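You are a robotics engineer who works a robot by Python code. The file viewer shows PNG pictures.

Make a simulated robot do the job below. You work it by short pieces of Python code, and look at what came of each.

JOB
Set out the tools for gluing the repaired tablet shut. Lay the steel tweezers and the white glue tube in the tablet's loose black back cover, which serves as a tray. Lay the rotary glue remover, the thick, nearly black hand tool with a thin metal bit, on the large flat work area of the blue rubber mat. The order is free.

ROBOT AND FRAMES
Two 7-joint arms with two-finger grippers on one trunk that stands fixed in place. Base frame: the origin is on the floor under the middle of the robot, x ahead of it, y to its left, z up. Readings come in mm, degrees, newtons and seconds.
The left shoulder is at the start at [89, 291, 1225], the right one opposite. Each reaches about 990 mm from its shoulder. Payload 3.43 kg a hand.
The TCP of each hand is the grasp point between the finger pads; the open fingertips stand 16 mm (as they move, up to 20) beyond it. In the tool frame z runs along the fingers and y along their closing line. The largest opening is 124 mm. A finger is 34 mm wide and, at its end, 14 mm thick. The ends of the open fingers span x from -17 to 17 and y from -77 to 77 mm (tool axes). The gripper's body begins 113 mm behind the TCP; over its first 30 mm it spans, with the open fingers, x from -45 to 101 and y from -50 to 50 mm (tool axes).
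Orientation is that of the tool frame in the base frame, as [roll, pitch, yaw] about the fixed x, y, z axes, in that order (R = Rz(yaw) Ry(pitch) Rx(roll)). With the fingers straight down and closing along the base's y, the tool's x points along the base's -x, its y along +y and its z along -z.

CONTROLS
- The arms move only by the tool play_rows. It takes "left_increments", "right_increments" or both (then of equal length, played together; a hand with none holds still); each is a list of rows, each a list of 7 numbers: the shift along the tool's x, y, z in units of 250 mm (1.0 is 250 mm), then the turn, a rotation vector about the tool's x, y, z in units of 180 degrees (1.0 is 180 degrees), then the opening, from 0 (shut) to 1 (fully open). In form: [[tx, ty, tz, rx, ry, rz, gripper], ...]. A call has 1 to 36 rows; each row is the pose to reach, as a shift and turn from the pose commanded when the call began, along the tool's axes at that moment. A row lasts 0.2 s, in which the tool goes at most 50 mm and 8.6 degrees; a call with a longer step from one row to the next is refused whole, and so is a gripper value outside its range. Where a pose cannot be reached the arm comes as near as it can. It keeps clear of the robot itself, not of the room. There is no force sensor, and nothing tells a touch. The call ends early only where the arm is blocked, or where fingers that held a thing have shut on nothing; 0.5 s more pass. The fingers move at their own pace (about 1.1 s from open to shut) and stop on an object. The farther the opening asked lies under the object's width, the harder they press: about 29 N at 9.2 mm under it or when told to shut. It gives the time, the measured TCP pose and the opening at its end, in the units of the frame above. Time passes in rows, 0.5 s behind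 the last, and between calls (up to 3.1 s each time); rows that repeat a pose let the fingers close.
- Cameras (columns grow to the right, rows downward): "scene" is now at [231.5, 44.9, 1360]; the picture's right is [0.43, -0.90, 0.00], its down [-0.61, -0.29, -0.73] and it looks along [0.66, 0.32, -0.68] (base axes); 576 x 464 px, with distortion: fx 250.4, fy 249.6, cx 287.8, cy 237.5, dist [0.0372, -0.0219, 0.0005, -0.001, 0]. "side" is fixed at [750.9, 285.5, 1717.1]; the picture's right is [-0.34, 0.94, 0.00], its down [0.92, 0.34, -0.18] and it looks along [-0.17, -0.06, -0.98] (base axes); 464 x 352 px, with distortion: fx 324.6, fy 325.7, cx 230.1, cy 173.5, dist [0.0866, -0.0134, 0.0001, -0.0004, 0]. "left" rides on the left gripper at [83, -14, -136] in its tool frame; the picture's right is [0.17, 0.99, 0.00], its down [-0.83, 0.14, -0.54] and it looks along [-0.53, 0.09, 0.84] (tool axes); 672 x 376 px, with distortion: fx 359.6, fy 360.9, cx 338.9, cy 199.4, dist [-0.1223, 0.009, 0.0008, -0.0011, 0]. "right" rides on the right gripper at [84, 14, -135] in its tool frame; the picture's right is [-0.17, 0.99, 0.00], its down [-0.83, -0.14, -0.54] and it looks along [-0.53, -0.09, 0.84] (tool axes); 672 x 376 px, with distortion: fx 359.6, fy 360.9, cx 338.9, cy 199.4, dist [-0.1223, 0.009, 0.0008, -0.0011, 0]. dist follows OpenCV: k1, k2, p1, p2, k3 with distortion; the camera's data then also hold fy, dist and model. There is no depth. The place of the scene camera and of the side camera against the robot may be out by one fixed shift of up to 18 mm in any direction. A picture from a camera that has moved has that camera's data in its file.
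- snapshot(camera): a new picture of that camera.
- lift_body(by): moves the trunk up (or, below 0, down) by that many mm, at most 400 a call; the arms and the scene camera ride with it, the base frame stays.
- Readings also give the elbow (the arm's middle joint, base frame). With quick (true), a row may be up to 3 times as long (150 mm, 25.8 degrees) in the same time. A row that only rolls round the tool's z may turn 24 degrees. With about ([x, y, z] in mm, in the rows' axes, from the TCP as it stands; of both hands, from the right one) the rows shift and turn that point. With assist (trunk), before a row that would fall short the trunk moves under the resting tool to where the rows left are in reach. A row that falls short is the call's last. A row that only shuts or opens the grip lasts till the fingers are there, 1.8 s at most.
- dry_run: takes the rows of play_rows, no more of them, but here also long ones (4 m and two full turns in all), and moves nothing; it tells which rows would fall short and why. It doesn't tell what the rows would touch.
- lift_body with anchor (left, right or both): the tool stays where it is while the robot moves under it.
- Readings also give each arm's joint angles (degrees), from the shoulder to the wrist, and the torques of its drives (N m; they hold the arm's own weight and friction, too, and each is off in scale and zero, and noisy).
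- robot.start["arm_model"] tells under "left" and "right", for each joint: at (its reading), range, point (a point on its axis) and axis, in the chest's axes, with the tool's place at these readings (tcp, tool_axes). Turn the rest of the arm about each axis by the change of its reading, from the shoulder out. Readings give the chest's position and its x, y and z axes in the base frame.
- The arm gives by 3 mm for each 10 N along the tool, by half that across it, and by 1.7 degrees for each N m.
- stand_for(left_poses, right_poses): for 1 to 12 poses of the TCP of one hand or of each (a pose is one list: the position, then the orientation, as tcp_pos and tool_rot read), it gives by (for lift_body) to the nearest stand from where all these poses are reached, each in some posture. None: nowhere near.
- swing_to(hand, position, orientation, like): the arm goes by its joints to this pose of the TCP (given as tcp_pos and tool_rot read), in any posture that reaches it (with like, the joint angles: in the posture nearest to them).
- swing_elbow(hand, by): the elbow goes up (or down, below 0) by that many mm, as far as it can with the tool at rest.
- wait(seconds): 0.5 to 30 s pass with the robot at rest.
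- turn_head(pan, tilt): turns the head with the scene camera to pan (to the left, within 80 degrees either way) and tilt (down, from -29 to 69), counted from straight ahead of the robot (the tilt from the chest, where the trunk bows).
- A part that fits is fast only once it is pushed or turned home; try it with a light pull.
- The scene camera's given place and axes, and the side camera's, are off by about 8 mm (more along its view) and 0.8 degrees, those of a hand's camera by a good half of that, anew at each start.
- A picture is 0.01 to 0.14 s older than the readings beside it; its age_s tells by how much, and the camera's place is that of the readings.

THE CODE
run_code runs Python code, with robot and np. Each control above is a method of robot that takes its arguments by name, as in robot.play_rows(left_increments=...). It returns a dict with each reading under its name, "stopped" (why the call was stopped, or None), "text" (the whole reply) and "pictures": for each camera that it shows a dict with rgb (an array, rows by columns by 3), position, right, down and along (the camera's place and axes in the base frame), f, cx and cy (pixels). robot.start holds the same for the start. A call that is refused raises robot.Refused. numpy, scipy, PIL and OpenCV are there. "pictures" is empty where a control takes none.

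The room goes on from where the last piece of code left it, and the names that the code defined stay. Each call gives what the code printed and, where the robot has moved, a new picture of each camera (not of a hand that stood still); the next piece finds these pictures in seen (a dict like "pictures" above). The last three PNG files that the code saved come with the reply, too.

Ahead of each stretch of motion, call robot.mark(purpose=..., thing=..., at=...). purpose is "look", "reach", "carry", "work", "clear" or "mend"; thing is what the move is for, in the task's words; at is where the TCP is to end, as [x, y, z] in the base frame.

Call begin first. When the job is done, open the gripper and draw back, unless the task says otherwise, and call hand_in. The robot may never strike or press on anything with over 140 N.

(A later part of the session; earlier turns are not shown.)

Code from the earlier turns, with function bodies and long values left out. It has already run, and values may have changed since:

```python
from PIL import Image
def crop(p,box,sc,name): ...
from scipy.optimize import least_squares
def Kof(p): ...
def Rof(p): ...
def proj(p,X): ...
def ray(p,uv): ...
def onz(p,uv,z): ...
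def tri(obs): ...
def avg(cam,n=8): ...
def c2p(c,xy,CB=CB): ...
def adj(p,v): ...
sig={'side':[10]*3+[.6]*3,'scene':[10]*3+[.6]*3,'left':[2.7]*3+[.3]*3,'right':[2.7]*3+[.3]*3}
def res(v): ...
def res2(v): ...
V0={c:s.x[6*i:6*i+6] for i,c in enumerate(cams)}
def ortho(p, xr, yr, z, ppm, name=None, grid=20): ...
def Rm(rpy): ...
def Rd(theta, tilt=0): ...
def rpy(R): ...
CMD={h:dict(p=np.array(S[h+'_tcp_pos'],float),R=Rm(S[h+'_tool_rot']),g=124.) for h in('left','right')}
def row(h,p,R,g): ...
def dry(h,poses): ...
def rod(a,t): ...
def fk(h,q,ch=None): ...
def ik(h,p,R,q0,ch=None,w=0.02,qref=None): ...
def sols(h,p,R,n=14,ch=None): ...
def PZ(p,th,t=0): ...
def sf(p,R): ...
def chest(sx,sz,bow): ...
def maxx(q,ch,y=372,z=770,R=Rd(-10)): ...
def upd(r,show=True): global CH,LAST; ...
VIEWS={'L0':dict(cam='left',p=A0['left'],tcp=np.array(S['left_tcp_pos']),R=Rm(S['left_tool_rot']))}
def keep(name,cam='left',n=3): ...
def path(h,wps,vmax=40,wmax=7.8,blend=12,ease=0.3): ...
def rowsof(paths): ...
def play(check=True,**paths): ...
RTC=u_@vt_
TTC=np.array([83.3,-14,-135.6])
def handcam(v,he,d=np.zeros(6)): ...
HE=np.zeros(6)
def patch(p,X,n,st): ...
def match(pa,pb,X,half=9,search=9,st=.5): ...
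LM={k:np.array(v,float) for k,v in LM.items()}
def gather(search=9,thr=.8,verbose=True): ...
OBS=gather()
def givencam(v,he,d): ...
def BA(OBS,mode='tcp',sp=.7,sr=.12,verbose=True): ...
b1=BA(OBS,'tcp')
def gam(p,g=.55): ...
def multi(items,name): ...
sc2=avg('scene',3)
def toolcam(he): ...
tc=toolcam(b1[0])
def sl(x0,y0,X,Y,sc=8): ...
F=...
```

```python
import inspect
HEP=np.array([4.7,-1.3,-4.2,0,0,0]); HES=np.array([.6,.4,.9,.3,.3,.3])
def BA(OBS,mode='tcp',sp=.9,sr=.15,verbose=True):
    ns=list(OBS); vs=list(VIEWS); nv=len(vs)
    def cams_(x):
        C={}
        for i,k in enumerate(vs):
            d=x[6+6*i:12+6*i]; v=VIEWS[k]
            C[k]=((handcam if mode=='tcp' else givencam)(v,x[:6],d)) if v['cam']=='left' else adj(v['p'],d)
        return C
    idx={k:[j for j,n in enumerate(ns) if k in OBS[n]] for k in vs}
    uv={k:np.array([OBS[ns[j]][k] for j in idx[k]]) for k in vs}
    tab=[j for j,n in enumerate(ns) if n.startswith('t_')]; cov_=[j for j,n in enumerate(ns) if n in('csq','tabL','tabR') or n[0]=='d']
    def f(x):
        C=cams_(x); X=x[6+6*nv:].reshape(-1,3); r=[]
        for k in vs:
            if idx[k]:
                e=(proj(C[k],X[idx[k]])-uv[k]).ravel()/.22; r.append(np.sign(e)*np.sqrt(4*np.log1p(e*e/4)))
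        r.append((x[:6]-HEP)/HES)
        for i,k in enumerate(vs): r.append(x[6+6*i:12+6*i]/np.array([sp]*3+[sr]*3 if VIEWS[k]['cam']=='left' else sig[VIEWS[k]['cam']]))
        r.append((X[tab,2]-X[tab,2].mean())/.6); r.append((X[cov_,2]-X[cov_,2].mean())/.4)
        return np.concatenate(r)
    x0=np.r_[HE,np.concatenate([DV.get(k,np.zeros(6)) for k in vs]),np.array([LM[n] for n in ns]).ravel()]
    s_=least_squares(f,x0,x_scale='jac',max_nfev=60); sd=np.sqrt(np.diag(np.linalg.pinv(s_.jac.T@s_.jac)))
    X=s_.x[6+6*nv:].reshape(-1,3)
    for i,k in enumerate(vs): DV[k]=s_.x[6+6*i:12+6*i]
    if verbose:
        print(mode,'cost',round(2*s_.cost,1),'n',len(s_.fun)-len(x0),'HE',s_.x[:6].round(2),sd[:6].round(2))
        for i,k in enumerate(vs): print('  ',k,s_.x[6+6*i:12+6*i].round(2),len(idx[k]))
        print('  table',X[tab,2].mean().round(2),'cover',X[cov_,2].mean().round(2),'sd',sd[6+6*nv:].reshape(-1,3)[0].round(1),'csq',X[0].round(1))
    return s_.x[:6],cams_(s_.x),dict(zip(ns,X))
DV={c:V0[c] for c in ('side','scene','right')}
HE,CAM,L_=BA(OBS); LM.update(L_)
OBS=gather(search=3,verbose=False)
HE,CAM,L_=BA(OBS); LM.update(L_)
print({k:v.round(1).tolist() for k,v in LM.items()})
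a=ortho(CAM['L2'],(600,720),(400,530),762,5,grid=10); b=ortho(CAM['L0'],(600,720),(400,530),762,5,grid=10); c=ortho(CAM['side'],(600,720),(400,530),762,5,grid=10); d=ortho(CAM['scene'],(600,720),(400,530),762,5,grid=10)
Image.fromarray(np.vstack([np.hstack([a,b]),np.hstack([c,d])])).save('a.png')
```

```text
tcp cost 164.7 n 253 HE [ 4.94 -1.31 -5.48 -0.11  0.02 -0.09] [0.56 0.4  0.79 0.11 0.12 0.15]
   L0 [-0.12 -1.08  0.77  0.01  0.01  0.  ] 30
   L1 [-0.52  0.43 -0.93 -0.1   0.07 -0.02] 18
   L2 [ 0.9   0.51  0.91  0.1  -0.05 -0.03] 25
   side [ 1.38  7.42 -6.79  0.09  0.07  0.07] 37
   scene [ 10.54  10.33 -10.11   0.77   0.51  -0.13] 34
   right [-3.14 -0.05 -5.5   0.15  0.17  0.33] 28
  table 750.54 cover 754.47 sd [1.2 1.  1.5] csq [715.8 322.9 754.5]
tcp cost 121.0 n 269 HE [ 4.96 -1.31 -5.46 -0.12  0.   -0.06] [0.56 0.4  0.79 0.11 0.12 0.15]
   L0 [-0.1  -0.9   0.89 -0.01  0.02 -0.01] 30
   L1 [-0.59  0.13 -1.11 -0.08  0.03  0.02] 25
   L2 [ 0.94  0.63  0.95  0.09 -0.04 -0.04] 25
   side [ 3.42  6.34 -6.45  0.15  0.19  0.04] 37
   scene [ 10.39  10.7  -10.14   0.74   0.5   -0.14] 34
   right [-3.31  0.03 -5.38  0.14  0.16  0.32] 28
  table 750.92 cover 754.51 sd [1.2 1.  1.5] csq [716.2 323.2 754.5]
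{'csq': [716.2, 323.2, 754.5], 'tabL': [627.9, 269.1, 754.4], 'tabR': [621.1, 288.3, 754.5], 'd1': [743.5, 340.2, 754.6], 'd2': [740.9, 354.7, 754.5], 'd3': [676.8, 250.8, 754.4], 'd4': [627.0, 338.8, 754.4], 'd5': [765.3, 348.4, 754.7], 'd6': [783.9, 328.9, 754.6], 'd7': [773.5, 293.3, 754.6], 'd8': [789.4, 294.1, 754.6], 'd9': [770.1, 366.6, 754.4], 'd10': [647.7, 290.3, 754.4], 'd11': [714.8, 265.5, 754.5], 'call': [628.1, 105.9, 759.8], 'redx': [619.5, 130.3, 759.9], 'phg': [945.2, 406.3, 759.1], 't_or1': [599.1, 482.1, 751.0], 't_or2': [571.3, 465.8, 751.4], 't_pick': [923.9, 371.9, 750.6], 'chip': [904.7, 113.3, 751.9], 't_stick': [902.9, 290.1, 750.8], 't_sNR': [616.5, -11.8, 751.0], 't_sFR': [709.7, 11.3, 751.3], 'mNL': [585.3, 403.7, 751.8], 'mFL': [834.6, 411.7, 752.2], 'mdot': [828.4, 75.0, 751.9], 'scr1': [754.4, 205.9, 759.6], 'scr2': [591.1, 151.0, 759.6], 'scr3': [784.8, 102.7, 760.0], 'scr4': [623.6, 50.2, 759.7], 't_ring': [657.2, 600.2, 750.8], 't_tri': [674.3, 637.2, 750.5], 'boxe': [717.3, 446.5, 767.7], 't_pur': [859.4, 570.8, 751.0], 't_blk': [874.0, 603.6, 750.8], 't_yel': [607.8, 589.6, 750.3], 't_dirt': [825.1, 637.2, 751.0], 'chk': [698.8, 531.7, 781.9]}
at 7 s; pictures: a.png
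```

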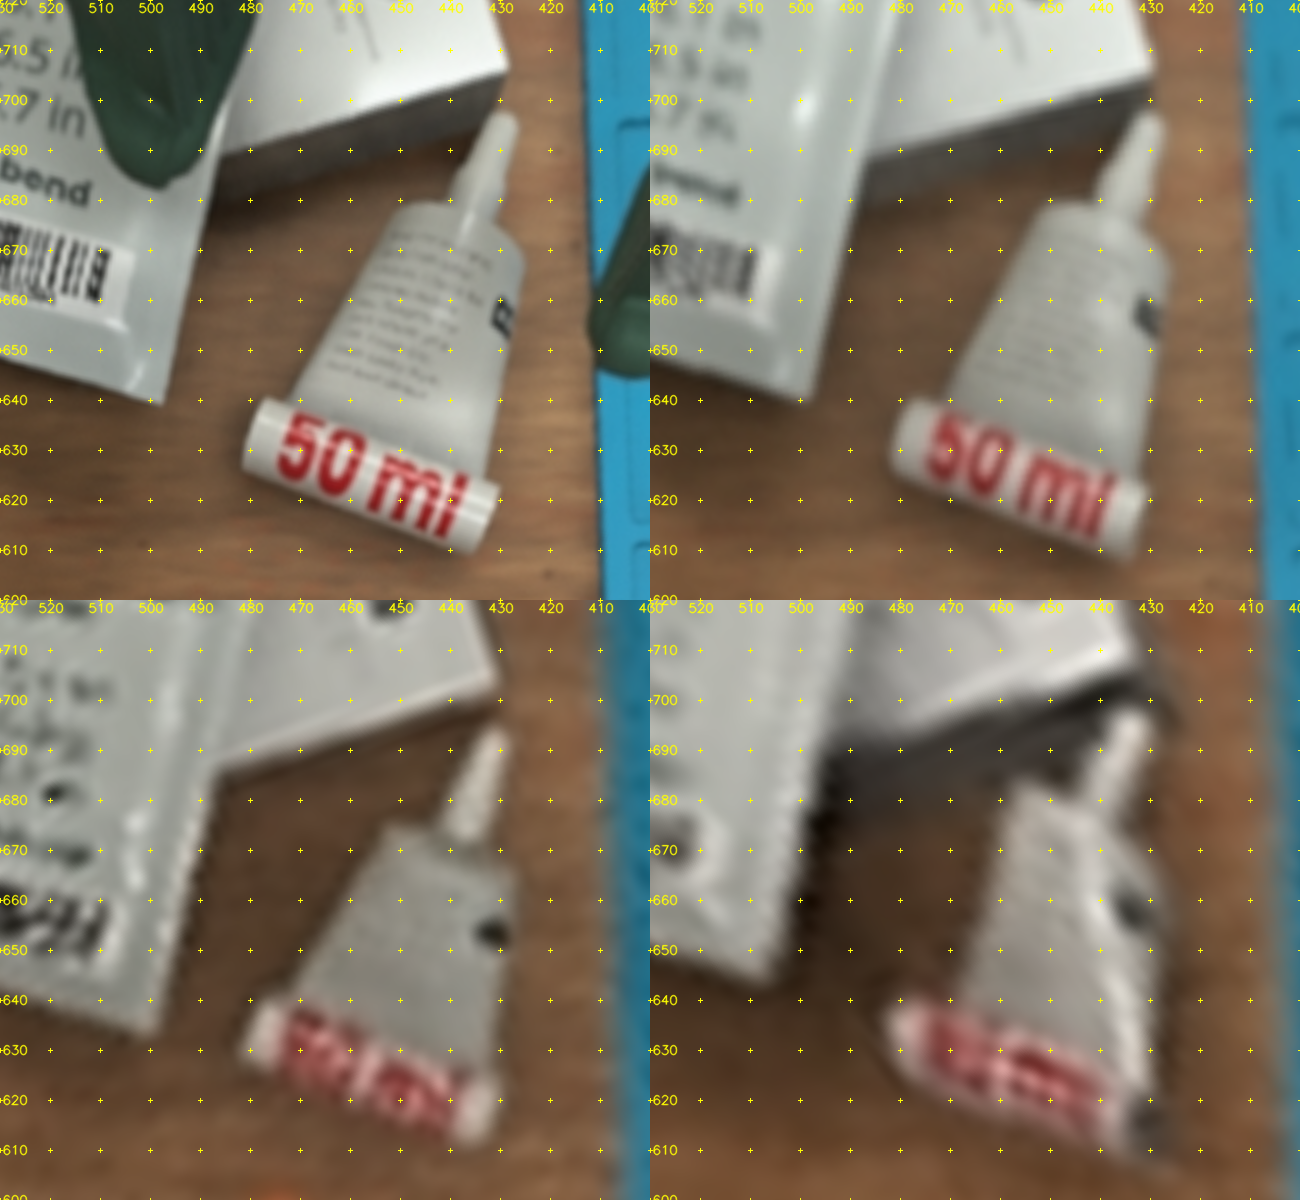

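```python
robot.mark(purpose='reach',thing='white glue tube',at=[652,447,773])
r=play(left=path('left',[((652.5,447,800),Rd(-20),48),((652.5,447,774),Rd(-20),48)],vmax=18,blend=5))
p=keep('L3')
crop(gam(p,.7),(220,90,460,320),5,'a.png')
```

```text
t: 8.3
left_tcp_pos: [650.6, 446.2, 774.4]
left_tool_rot: [-180.0, -0.1, 159.9]
left_gripper_width: 47.8
left_joint angles: [116.9, 40.6, -106.4, 65.1, -70.6, 4.6, 95.7]
left_joint torques: [26.61, 1.93, 8.94, 0.07, -0.01, -0.31, 0.47]
left_elbow: [397.6, 517.9, 1187.7]
right_tcp_pos: [509.3, -56.8, 1049.9]
right_tool_rot: [-179.9, 0.0, 180.0]
right_gripper_width: 123.8
right_joint angles: [162.4, 7.0, -117.0, 104.8, -58.8, 33.4, -172.5]
right_joint torques: [21.89, 4.61, 7.21, -4.96, -0.05, 0.1, -0.04]
right_elbow: [393.1, -308.6, 1464.6]
left joints allow a turn about the tool's z of: [280.0, -80.0]
trunk travel left (down, up): [-380.0, 211.0]
chest position: [72.4, -1.0, 1235.7]
chest axes: [[0.8488, -0.0001, -0.5287], [0.0, 1.0, -0.0001], [0.5287, 0.0001, 0.8488]]
head pan, tilt: [25.6, 42.9]
left 8.552047179284127
at 8 s; pictures: scene, left, side, a.png
```

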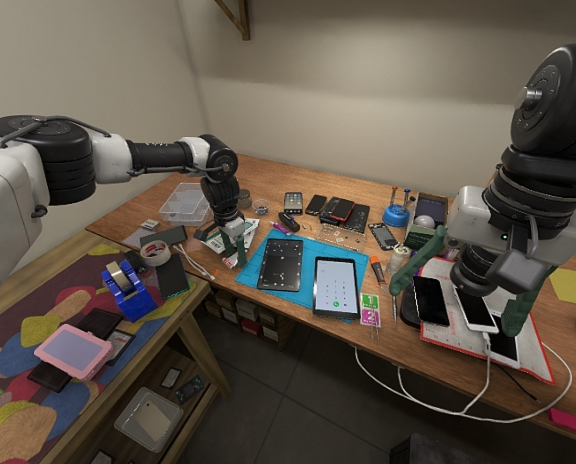

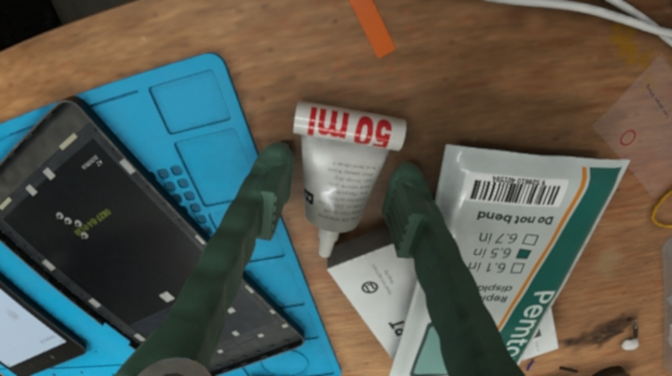

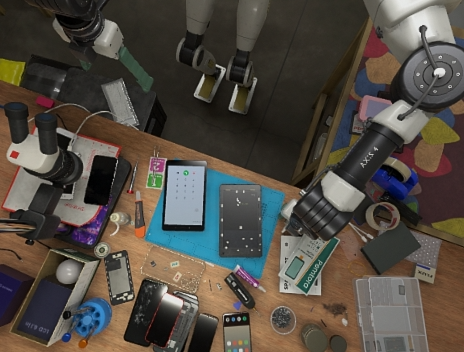

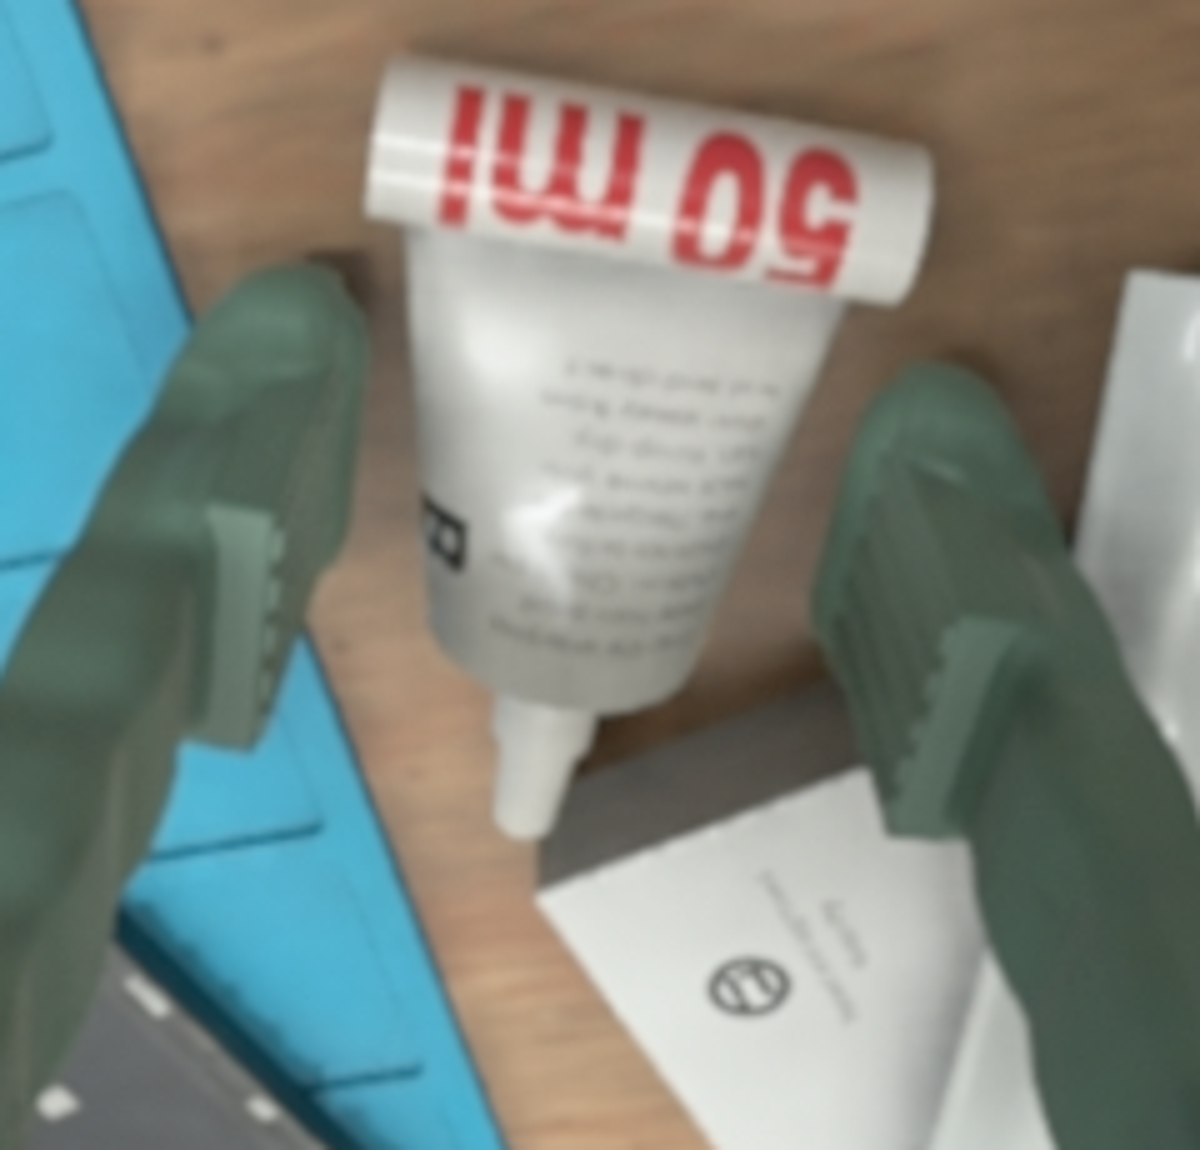

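```python
def refit(new,verbose=True):
    global HE,CAM,OBS
    for k in new: CAM[k]=handcam(VIEWS[k],HE)
    OBS=gather(search=4,verbose=False)
    HE,CAM,L_=BA(OBS,verbose=verbose); LM.update(L_)
for n,uv,z in [('t_knot',(220+213/5,90+42/5),750.7),('mc1',(166,131),752),('mc2',(226,114),752),('mc3',(168,186),752)]:
    LM[n]=onz(handcam(VIEWS['L3'],HE),uv,z)
refit(['L3'])
CMD['left']['p']=CMD['left']['p']+np.array([-1.7,-.7,0])
def grip(g,h='left'):
    c=CMD[h]; return play(check=False,**{h:[(c['p'],c['R'],g)]})
r=grip(32)
```

```text
tcp cost 197.1 n 330 HE [ 4.96 -1.29 -5.76 -0.15  0.01 -0.08] [0.55 0.39 0.78 0.09 0.11 0.15]
   L0 [-0.61 -0.97  0.74 -0.01  0.03 -0.  ] 34
   L1 [-1.    0.14 -1.23 -0.09  0.03  0.  ] 25
   L2 [ 0.23  0.68  0.68  0.06 -0.08 -0.01] 29
   side [ 4.77  5.57 -6.73  0.22  0.32  0.05] 39
   scene [  9.87  10.71 -11.05   0.76   0.44  -0.09] 37
   right [-3.58  0.45 -5.73  0.17  0.15  0.34] 29
   L3 [ 1.67 -0.02  0.59  0.04  0.05 -0.03] 23
  table 751.3 cover 754.76 sd [1.1 0.9 1.3] csq [715.6 323.5 754.8]
t: 9.1
left_tcp_pos: [650.5, 446.2, 774.6]
left_tool_rot: [-180.0, -0.1, 159.9]
left_gripper_width: 36.7
left_joint angles: [116.8, 40.6, -106.3, 65.2, -70.6, 4.5, 95.7]
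left_joint torques: [26.77, 1.18, 8.71, -0.18, -0.13, -0.19, 0.34]
left_elbow: [397.6, 517.9, 1187.7]
right_tcp_pos: [509.2, -56.9, 1049.9]
right_tool_rot: [-179.9, 0.0, 180.0]
right_gripper_width: 123.8
right_joint angles: [162.3, 6.9, -117.0, 104.8, -58.8, 33.5, -172.5]
right_joint torques: [21.4, 3.98, 7.76, -3.97, 0.09, 0.08, -0.1]
right_elbow: [393.1, -308.6, 1464.6]
left joints allow a turn about the tool's z of: [280.0, -80.0]
trunk travel left (down, up): [-380.0, 211.0]
chest position: [72.4, -1.2, 1235.7]
chest axes: [[0.8488, 0.0, -0.5287], [0.0, 1.0, 0.0001], [0.5287, -0.0001, 0.8488]]
head pan, tilt: [25.6, 42.9]
at 9 s; pictures: scene, left, side
```

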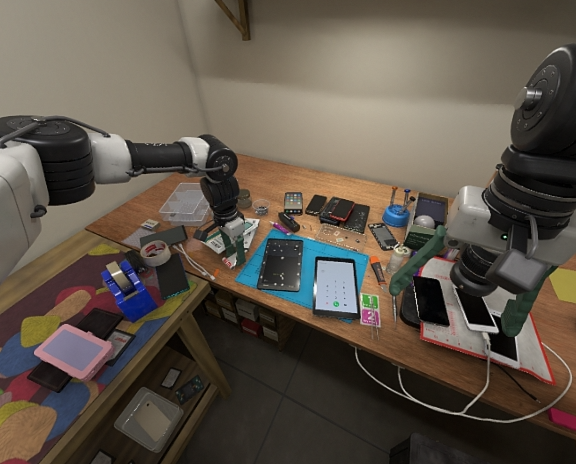

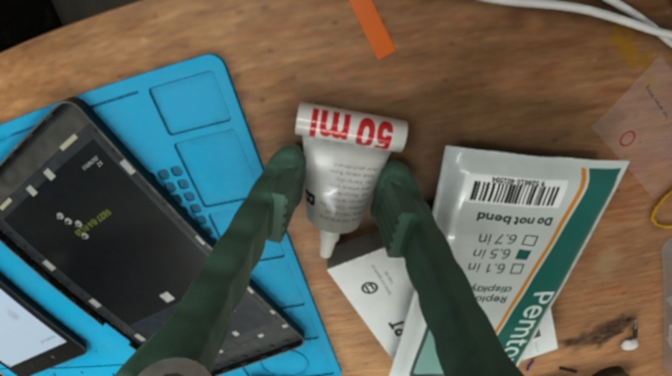

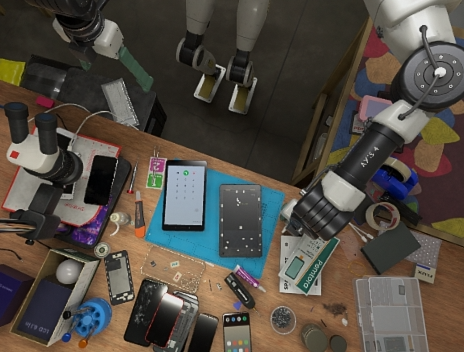

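```python
held0=avg('left',2)
_=ortho(CAM['side'],(560,980),(-70,510),757,2.4,'a.png')
_=ortho(CAM['L2'],(570,860),(130,430),757,4,'b.png')
```

```text
left 2.5202706803022625
at 9 s; pictures: a.png, b.png
```

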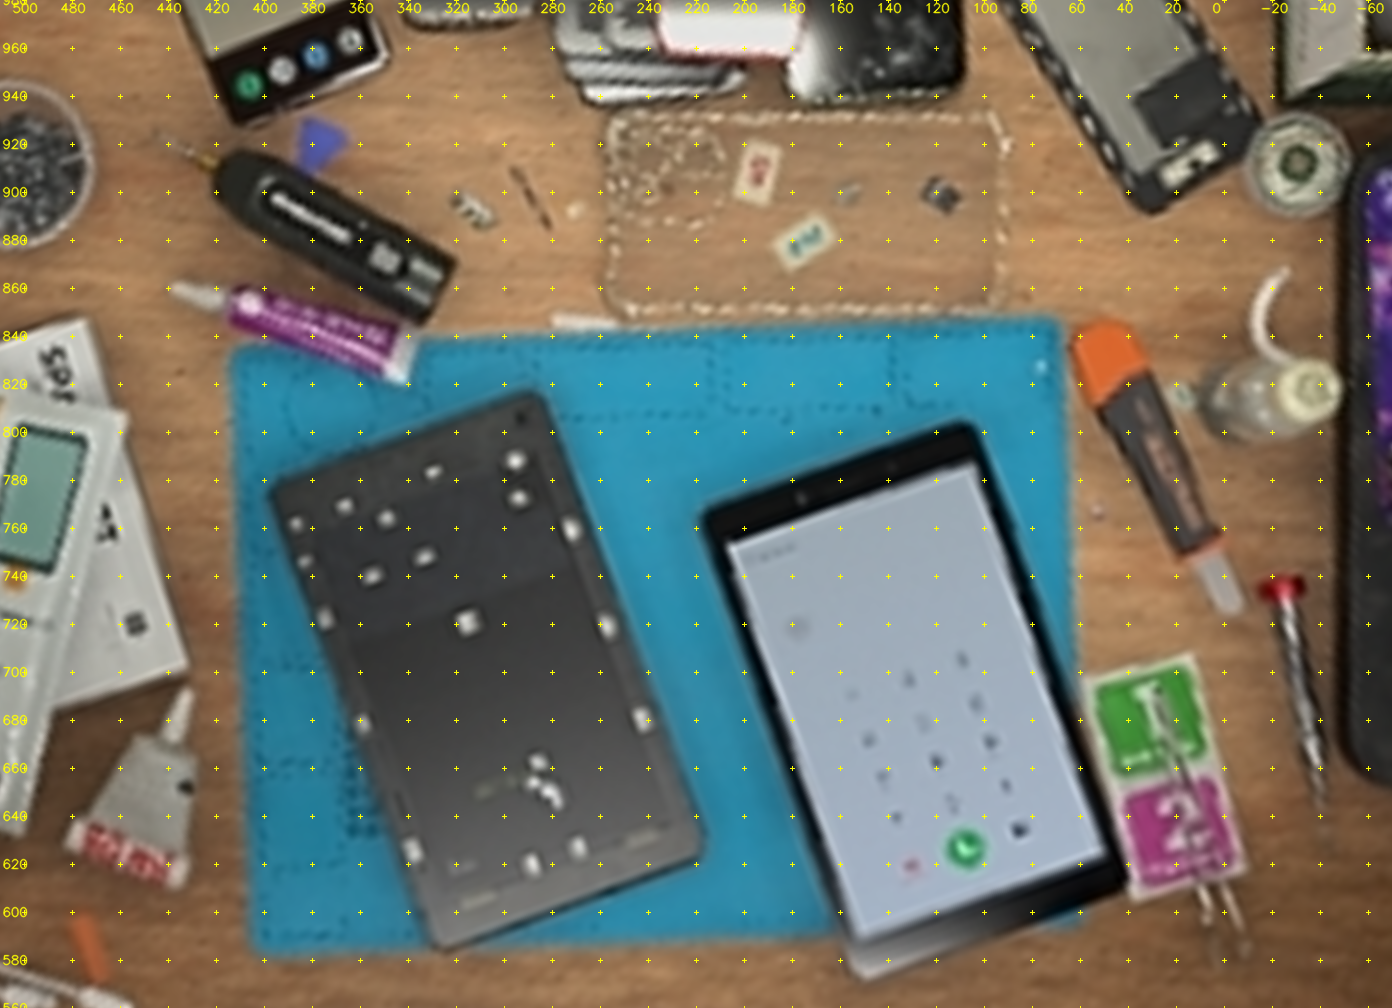

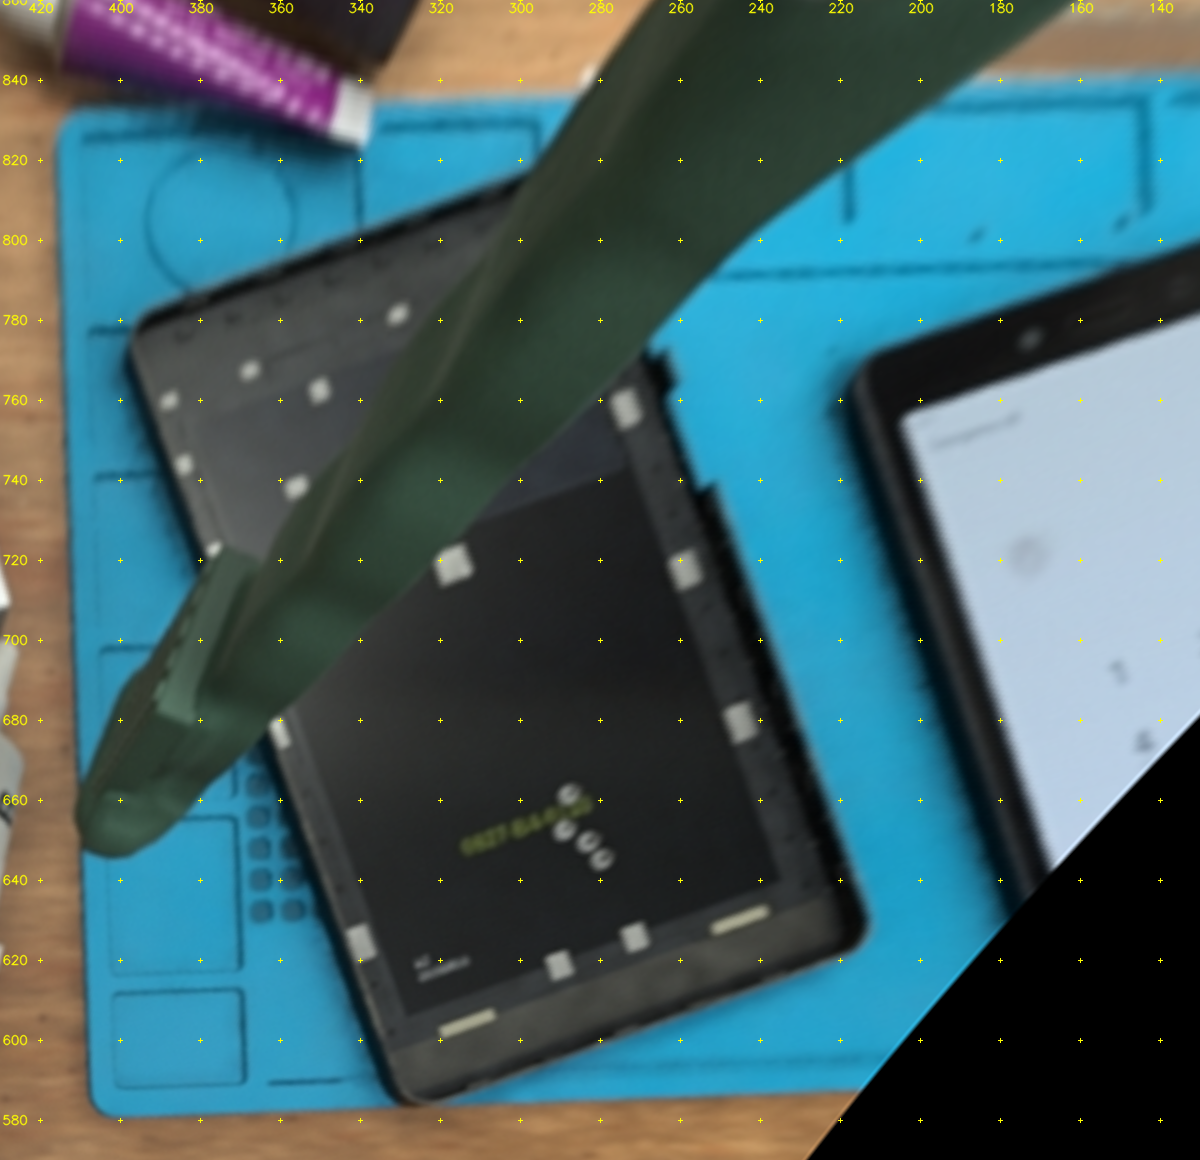

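```python
TH=19.7; CC=np.array([701,306.7]); U=np.array([np.cos(np.radians(TH)),np.sin(np.radians(TH))]); V=np.array([-U[1],U[0]])
def cv(u,v,z): return np.r_[CC+u*U+v*V,z]
T1=cv(35,22,778.4); print(T1)
robot.mark(purpose='carry',thing='white glue tube',at=[float(x) for x in T1])
c=CMD['left']['p']
r=play(left=path('left',[(c+[-2,0,38],Rd(-20),32),(T1+[0,0,36],Rd(TH-3),32),(T1+[0,0,18],Rd(TH),32)],vmax=32,blend=8))
p=keep('L4')
multi([(gam(held0,.8),(260,90,440,280),3.5),(gam(p,.8),(260,90,440,280),3.5)],'a.png')
```

```text
[726.53537338 339.21068603 778.4       ]
t: 11.6
left_tcp_pos: [728.1, 341.1, 795.4]
left_tool_rot: [179.9, -0.3, -160.4]
left_gripper_width: 31.5
left_joint angles: [118.7, 18.7, -111.9, 41.1, -72.4, 15.1, 134.9]
left_joint torques: [30.88, 0.9, 6.75, -1.33, 0.02, -0.28, 0.38]
left_elbow: [463.4, 387.9, 1189.7]
right_tcp_pos: [509.2, -56.8, 1050.0]
right_tool_rot: [-179.9, 0.0, 180.0]
right_gripper_width: 123.8
right_joint angles: [162.4, 7.0, -117.0, 104.8, -58.9, 33.5, -172.5]
right_joint torques: [21.42, 4.41, 7.57, -5.02, 0.03, 0.01, -0.07]
right_elbow: [393.1, -308.6, 1464.6]
left joints allow a turn about the tool's z of: [330.0, -50.0]
trunk travel left (down, up): [-380.0, 211.0]
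chest position: [72.4, -1.1, 1235.3]
chest axes: [[0.8486, -0.0001, -0.529], [0.0001, 1.0, 0.0], [0.529, 0.0, 0.8486]]
head pan, tilt: [25.6, 42.9]
left 1.7119708016008204
at 12 s; pictures: scene, left, side, a.png
```

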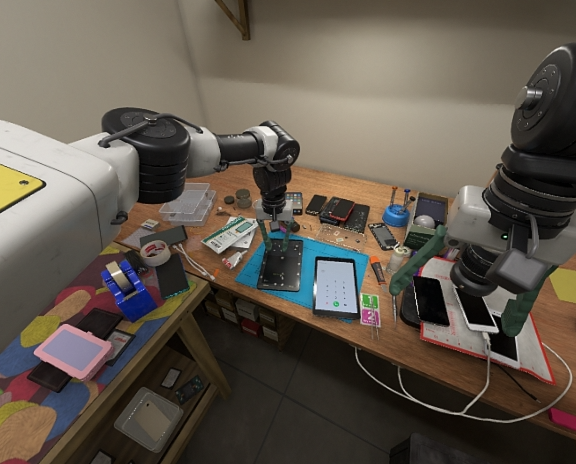

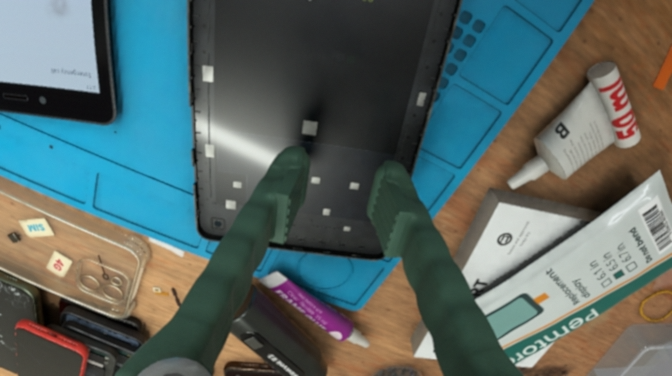

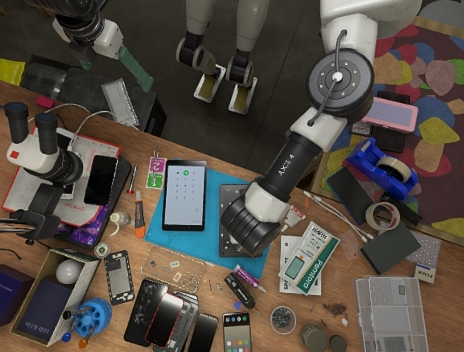

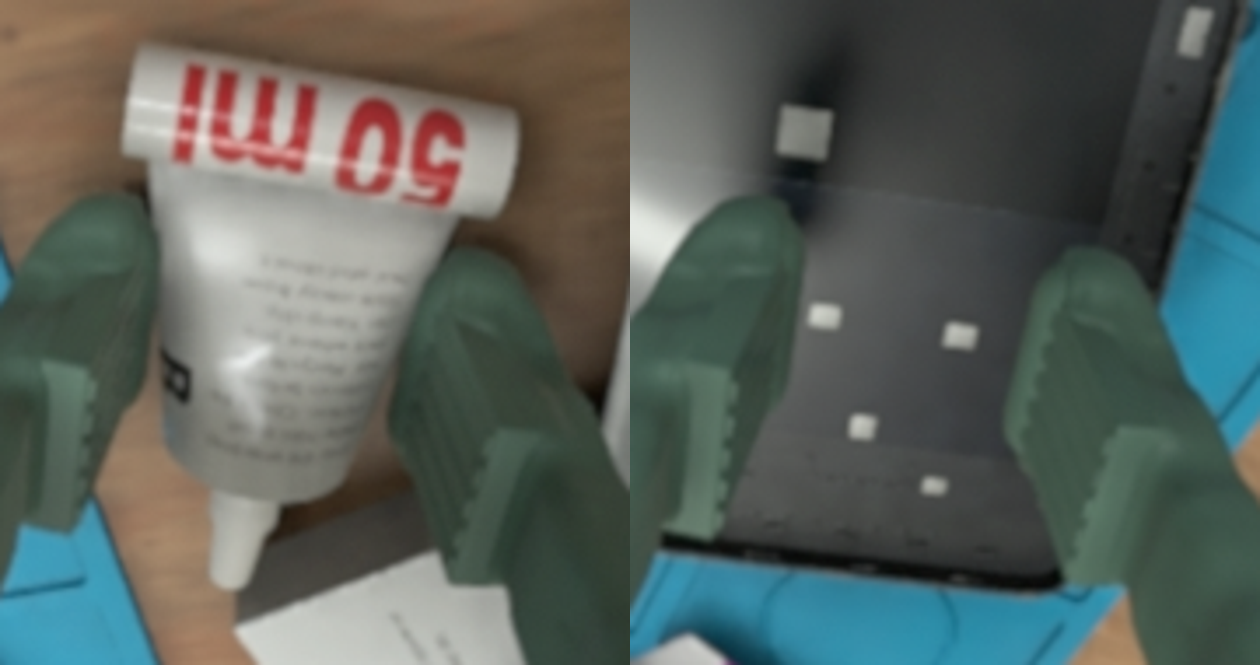

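```python
refit(['L4'])
sc4=avg('scene',3); sd4=avg('side',3)
def withimg(c,p): q=dict(c); q['rgb']=p['rgb']; return q
crop(gam(p,.8),(480,40,672,230),6,'a.png')
zz=758
a=ortho(CAM['L3'],(600,720),(400,530),zz,5,grid=10); b=ortho(CAM['L4'],(600,720),(400,530),zz,5,grid=10); c=ortho(CAM['scene'],(600,720),(400,530),zz,5,grid=10); d=ortho(withimg(CAM['scene'],sc4),(600,720),(400,530),zz,5,grid=10)
Image.fromarray(np.vstack([np.hstack([a,b]),np.hstack([c,d])])).save('b.png')
crop(gam(sc4,.7),(215,190,315,290),11,'c.png')
```

```text
tcp cost 234.5 n 360 HE [ 5.3  -1.33 -5.88 -0.1   0.12 -0.11] [0.53 0.38 0.77 0.08 0.09 0.13]
   L0 [-0.17 -0.37  0.38  0.03  0.06  0.  ] 34
   L1 [-0.91  0.24 -1.23 -0.08  0.01  0.04] 25
   L2 [ 0.01  1.    0.5   0.06 -0.08 -0.02] 30
   side [ 3.58  7.5  -9.01  0.15  0.33  0.15] 39
   scene [ 1.121e+01  1.065e+01 -1.145e+01  8.000e-01  5.600e-01  1.000e-02] 35
   right [-3.07  0.99 -6.82  0.22  0.21  0.45] 30
   L3 [ 1.31  0.28  0.49  0.05  0.02 -0.02] 24
   L4 [-0.01 -1.4   0.79 -0.09 -0.05 -0.02] 14
  table 751.4 cover 754.81 sd [0.8 0.7 1.1] csq [714.6 323.6 754.5]
scene 0.537420915587091
side 0.5370245385910586
at 12 s; pictures: a.png, b.png, c.png
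```

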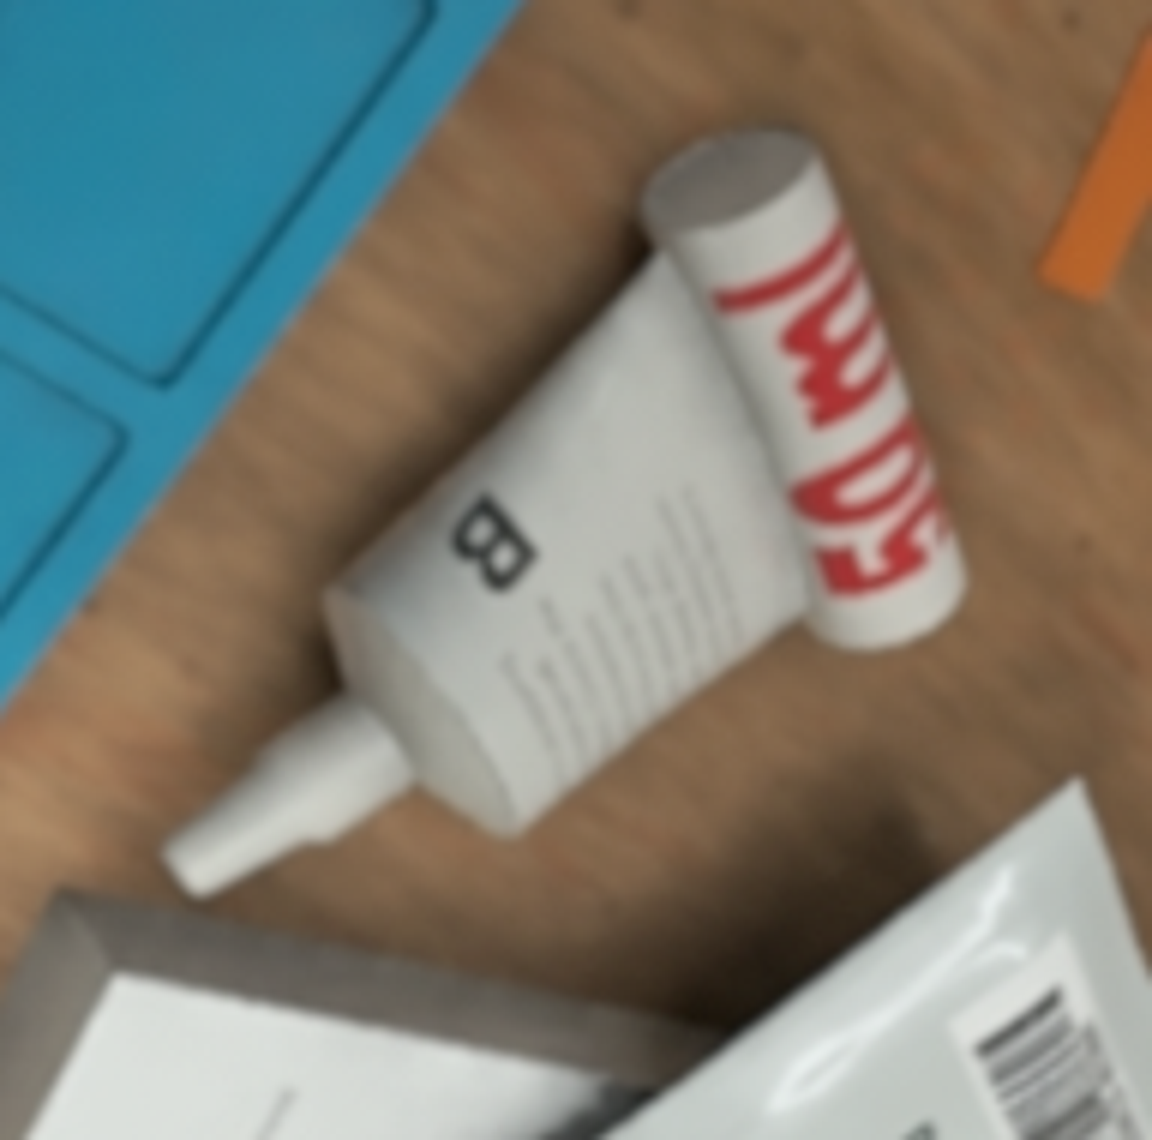

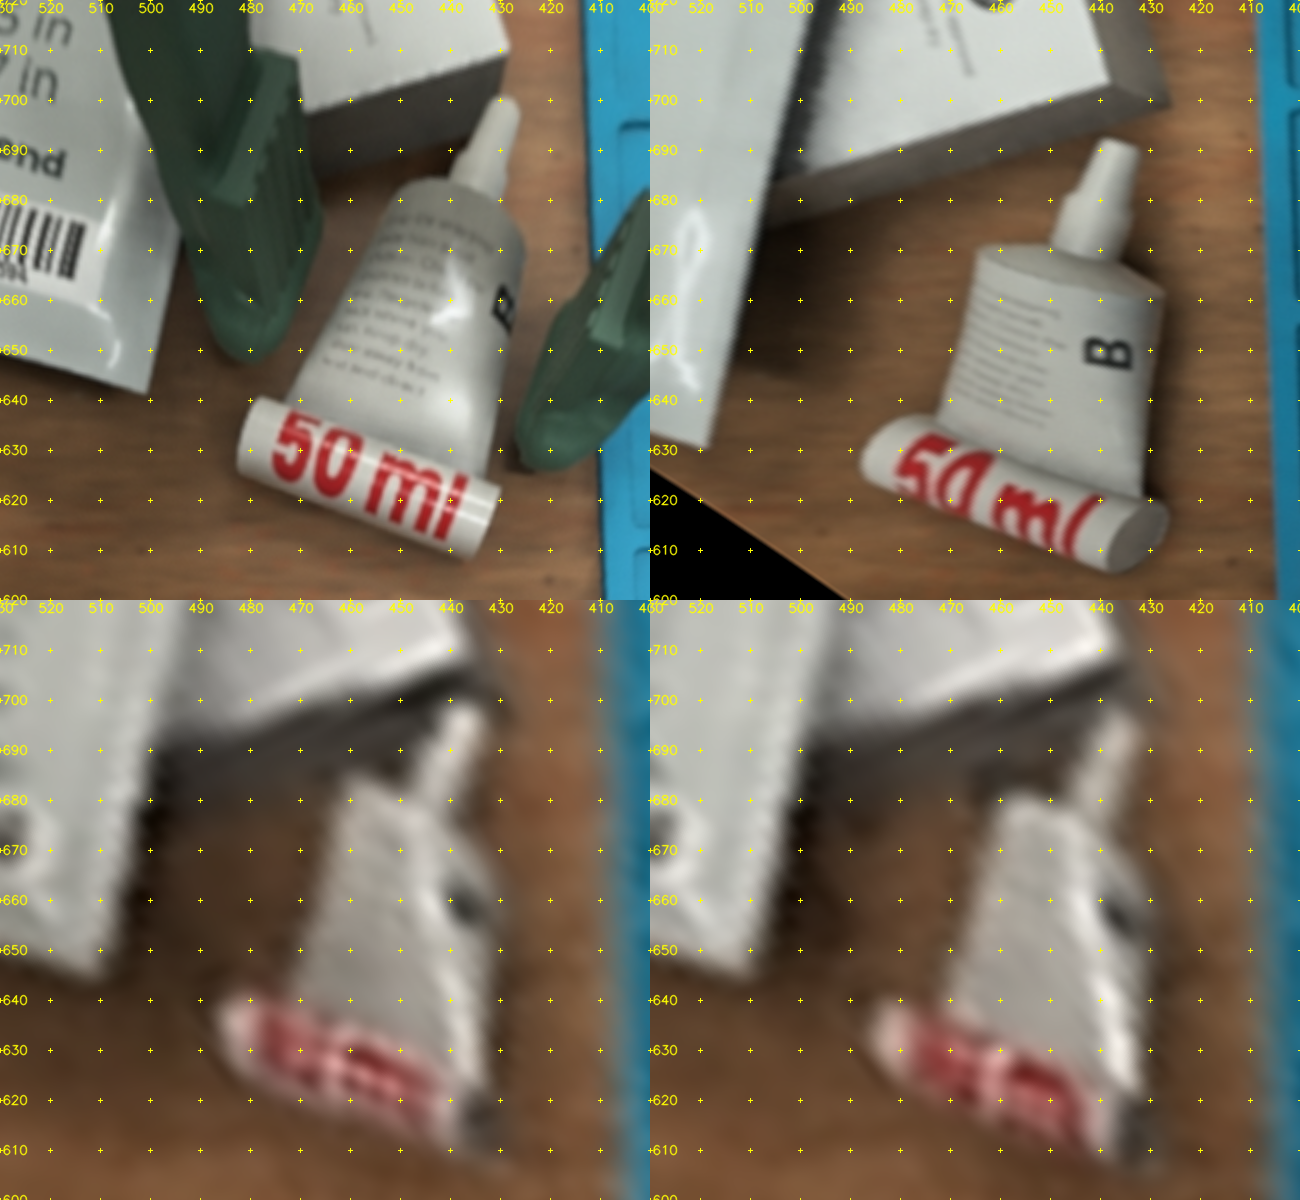

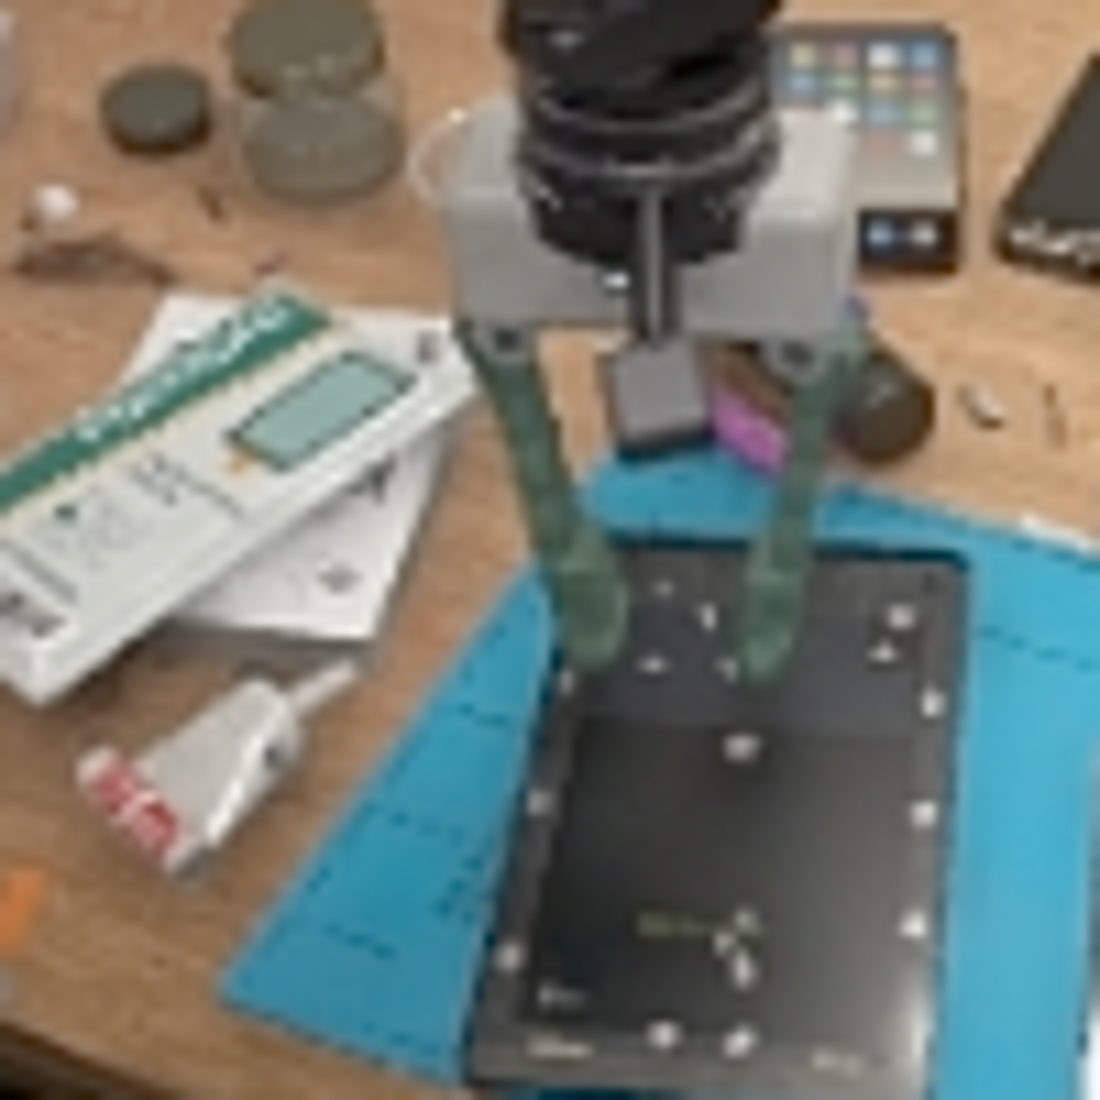

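```python
CMD['left']['p']=CMD['left']['p']+np.array([1.2,.9,-.2])
G1=np.array([657.6,443.7,770.7])
robot.mark(purpose='mend',thing='white glue tube',at=[float(x) for x in G1])
c=CMD['left']['p']
r=play(left=path('left',[(c+[-14,20,18],Rd(12),36),(G1+[0,0,46],Rd(-19),43),(G1+[0,0,28],Rd(-20),43)],vmax=32,blend=8))
p=keep('L5'); refit(['L5'])
a=ortho(CAM['L5'],(600,720),(400,530),759,8,'a.png',grid=10)
```

```text
t: 13.8
left_tcp_pos: [656.7, 443.6, 798.1]
left_tool_rot: [-180.0, 0.1, 160.0]
left_gripper_width: 43.5
left_joint angles: [124.4, 39.2, -117.3, 67.7, -66.6, 11.3, 100.4]
left_joint torques: [26.97, -0.05, 8.59, -0.76, -0.15, -0.38, 0.46]
left_elbow: [407.1, 512.6, 1222.7]
right_tcp_pos: [509.3, -57.0, 1049.9]
right_tool_rot: [-179.9, 0.0, 180.0]
right_gripper_width: 123.8
right_joint angles: [162.4, 7.0, -117.0, 104.8, -58.9, 33.5, -172.5]
right_joint torques: [21.85, 5.39, 7.42, -4.77, -0.02, -0.07, -0.07]
right_elbow: [393.1, -308.6, 1464.6]
left joints allow a turn about the tool's z of: [280.0, -80.0]
trunk travel left (down, up): [-380.0, 211.0]
chest position: [72.5, -1.2, 1235.5]
chest axes: [[0.8487, 0.0001, -0.5289], [0.0, 1.0, 0.0001], [0.5289, -0.0001, 0.8487]]
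head pan, tilt: [25.6, 42.9]
left 2.7489353659017484
tcp cost 237.8 n 416 HE [ 5.33 -1.3  -5.95 -0.07  0.13 -0.11] [0.52 0.38 0.77 0.08 0.09 0.13]
   L0 [-0.31 -0.34  0.24  0.05  0.05 -0.  ] 34
   L1 [-0.96  0.27 -1.36 -0.06 -0.    0.05] 25
   L2 [-0.01  0.98  0.3   0.08 -0.08 -0.03] 29
   side [ 5.1   7.13 -8.84  0.17  0.43  0.13] 39
   scene [ 10.58  10.69 -11.62   0.8    0.53  -0.02] 37
   right [-3.18  0.43 -6.97  0.26  0.22  0.46] 30
   L3 [ 1.25  0.24  0.26  0.07  0.01 -0.02] 24
   L4 [-0.1  -1.38  0.54 -0.1  -0.11 -0.07] 13
   L5 [ 0.35  0.04  0.96 -0.04  0.08  0.06] 28
  table 751.22 cover 754.62 sd [0.8 0.7 1.1] csq [714.6 323.3 754.3]
at 14 s; pictures: scene, left, side, a.png
```

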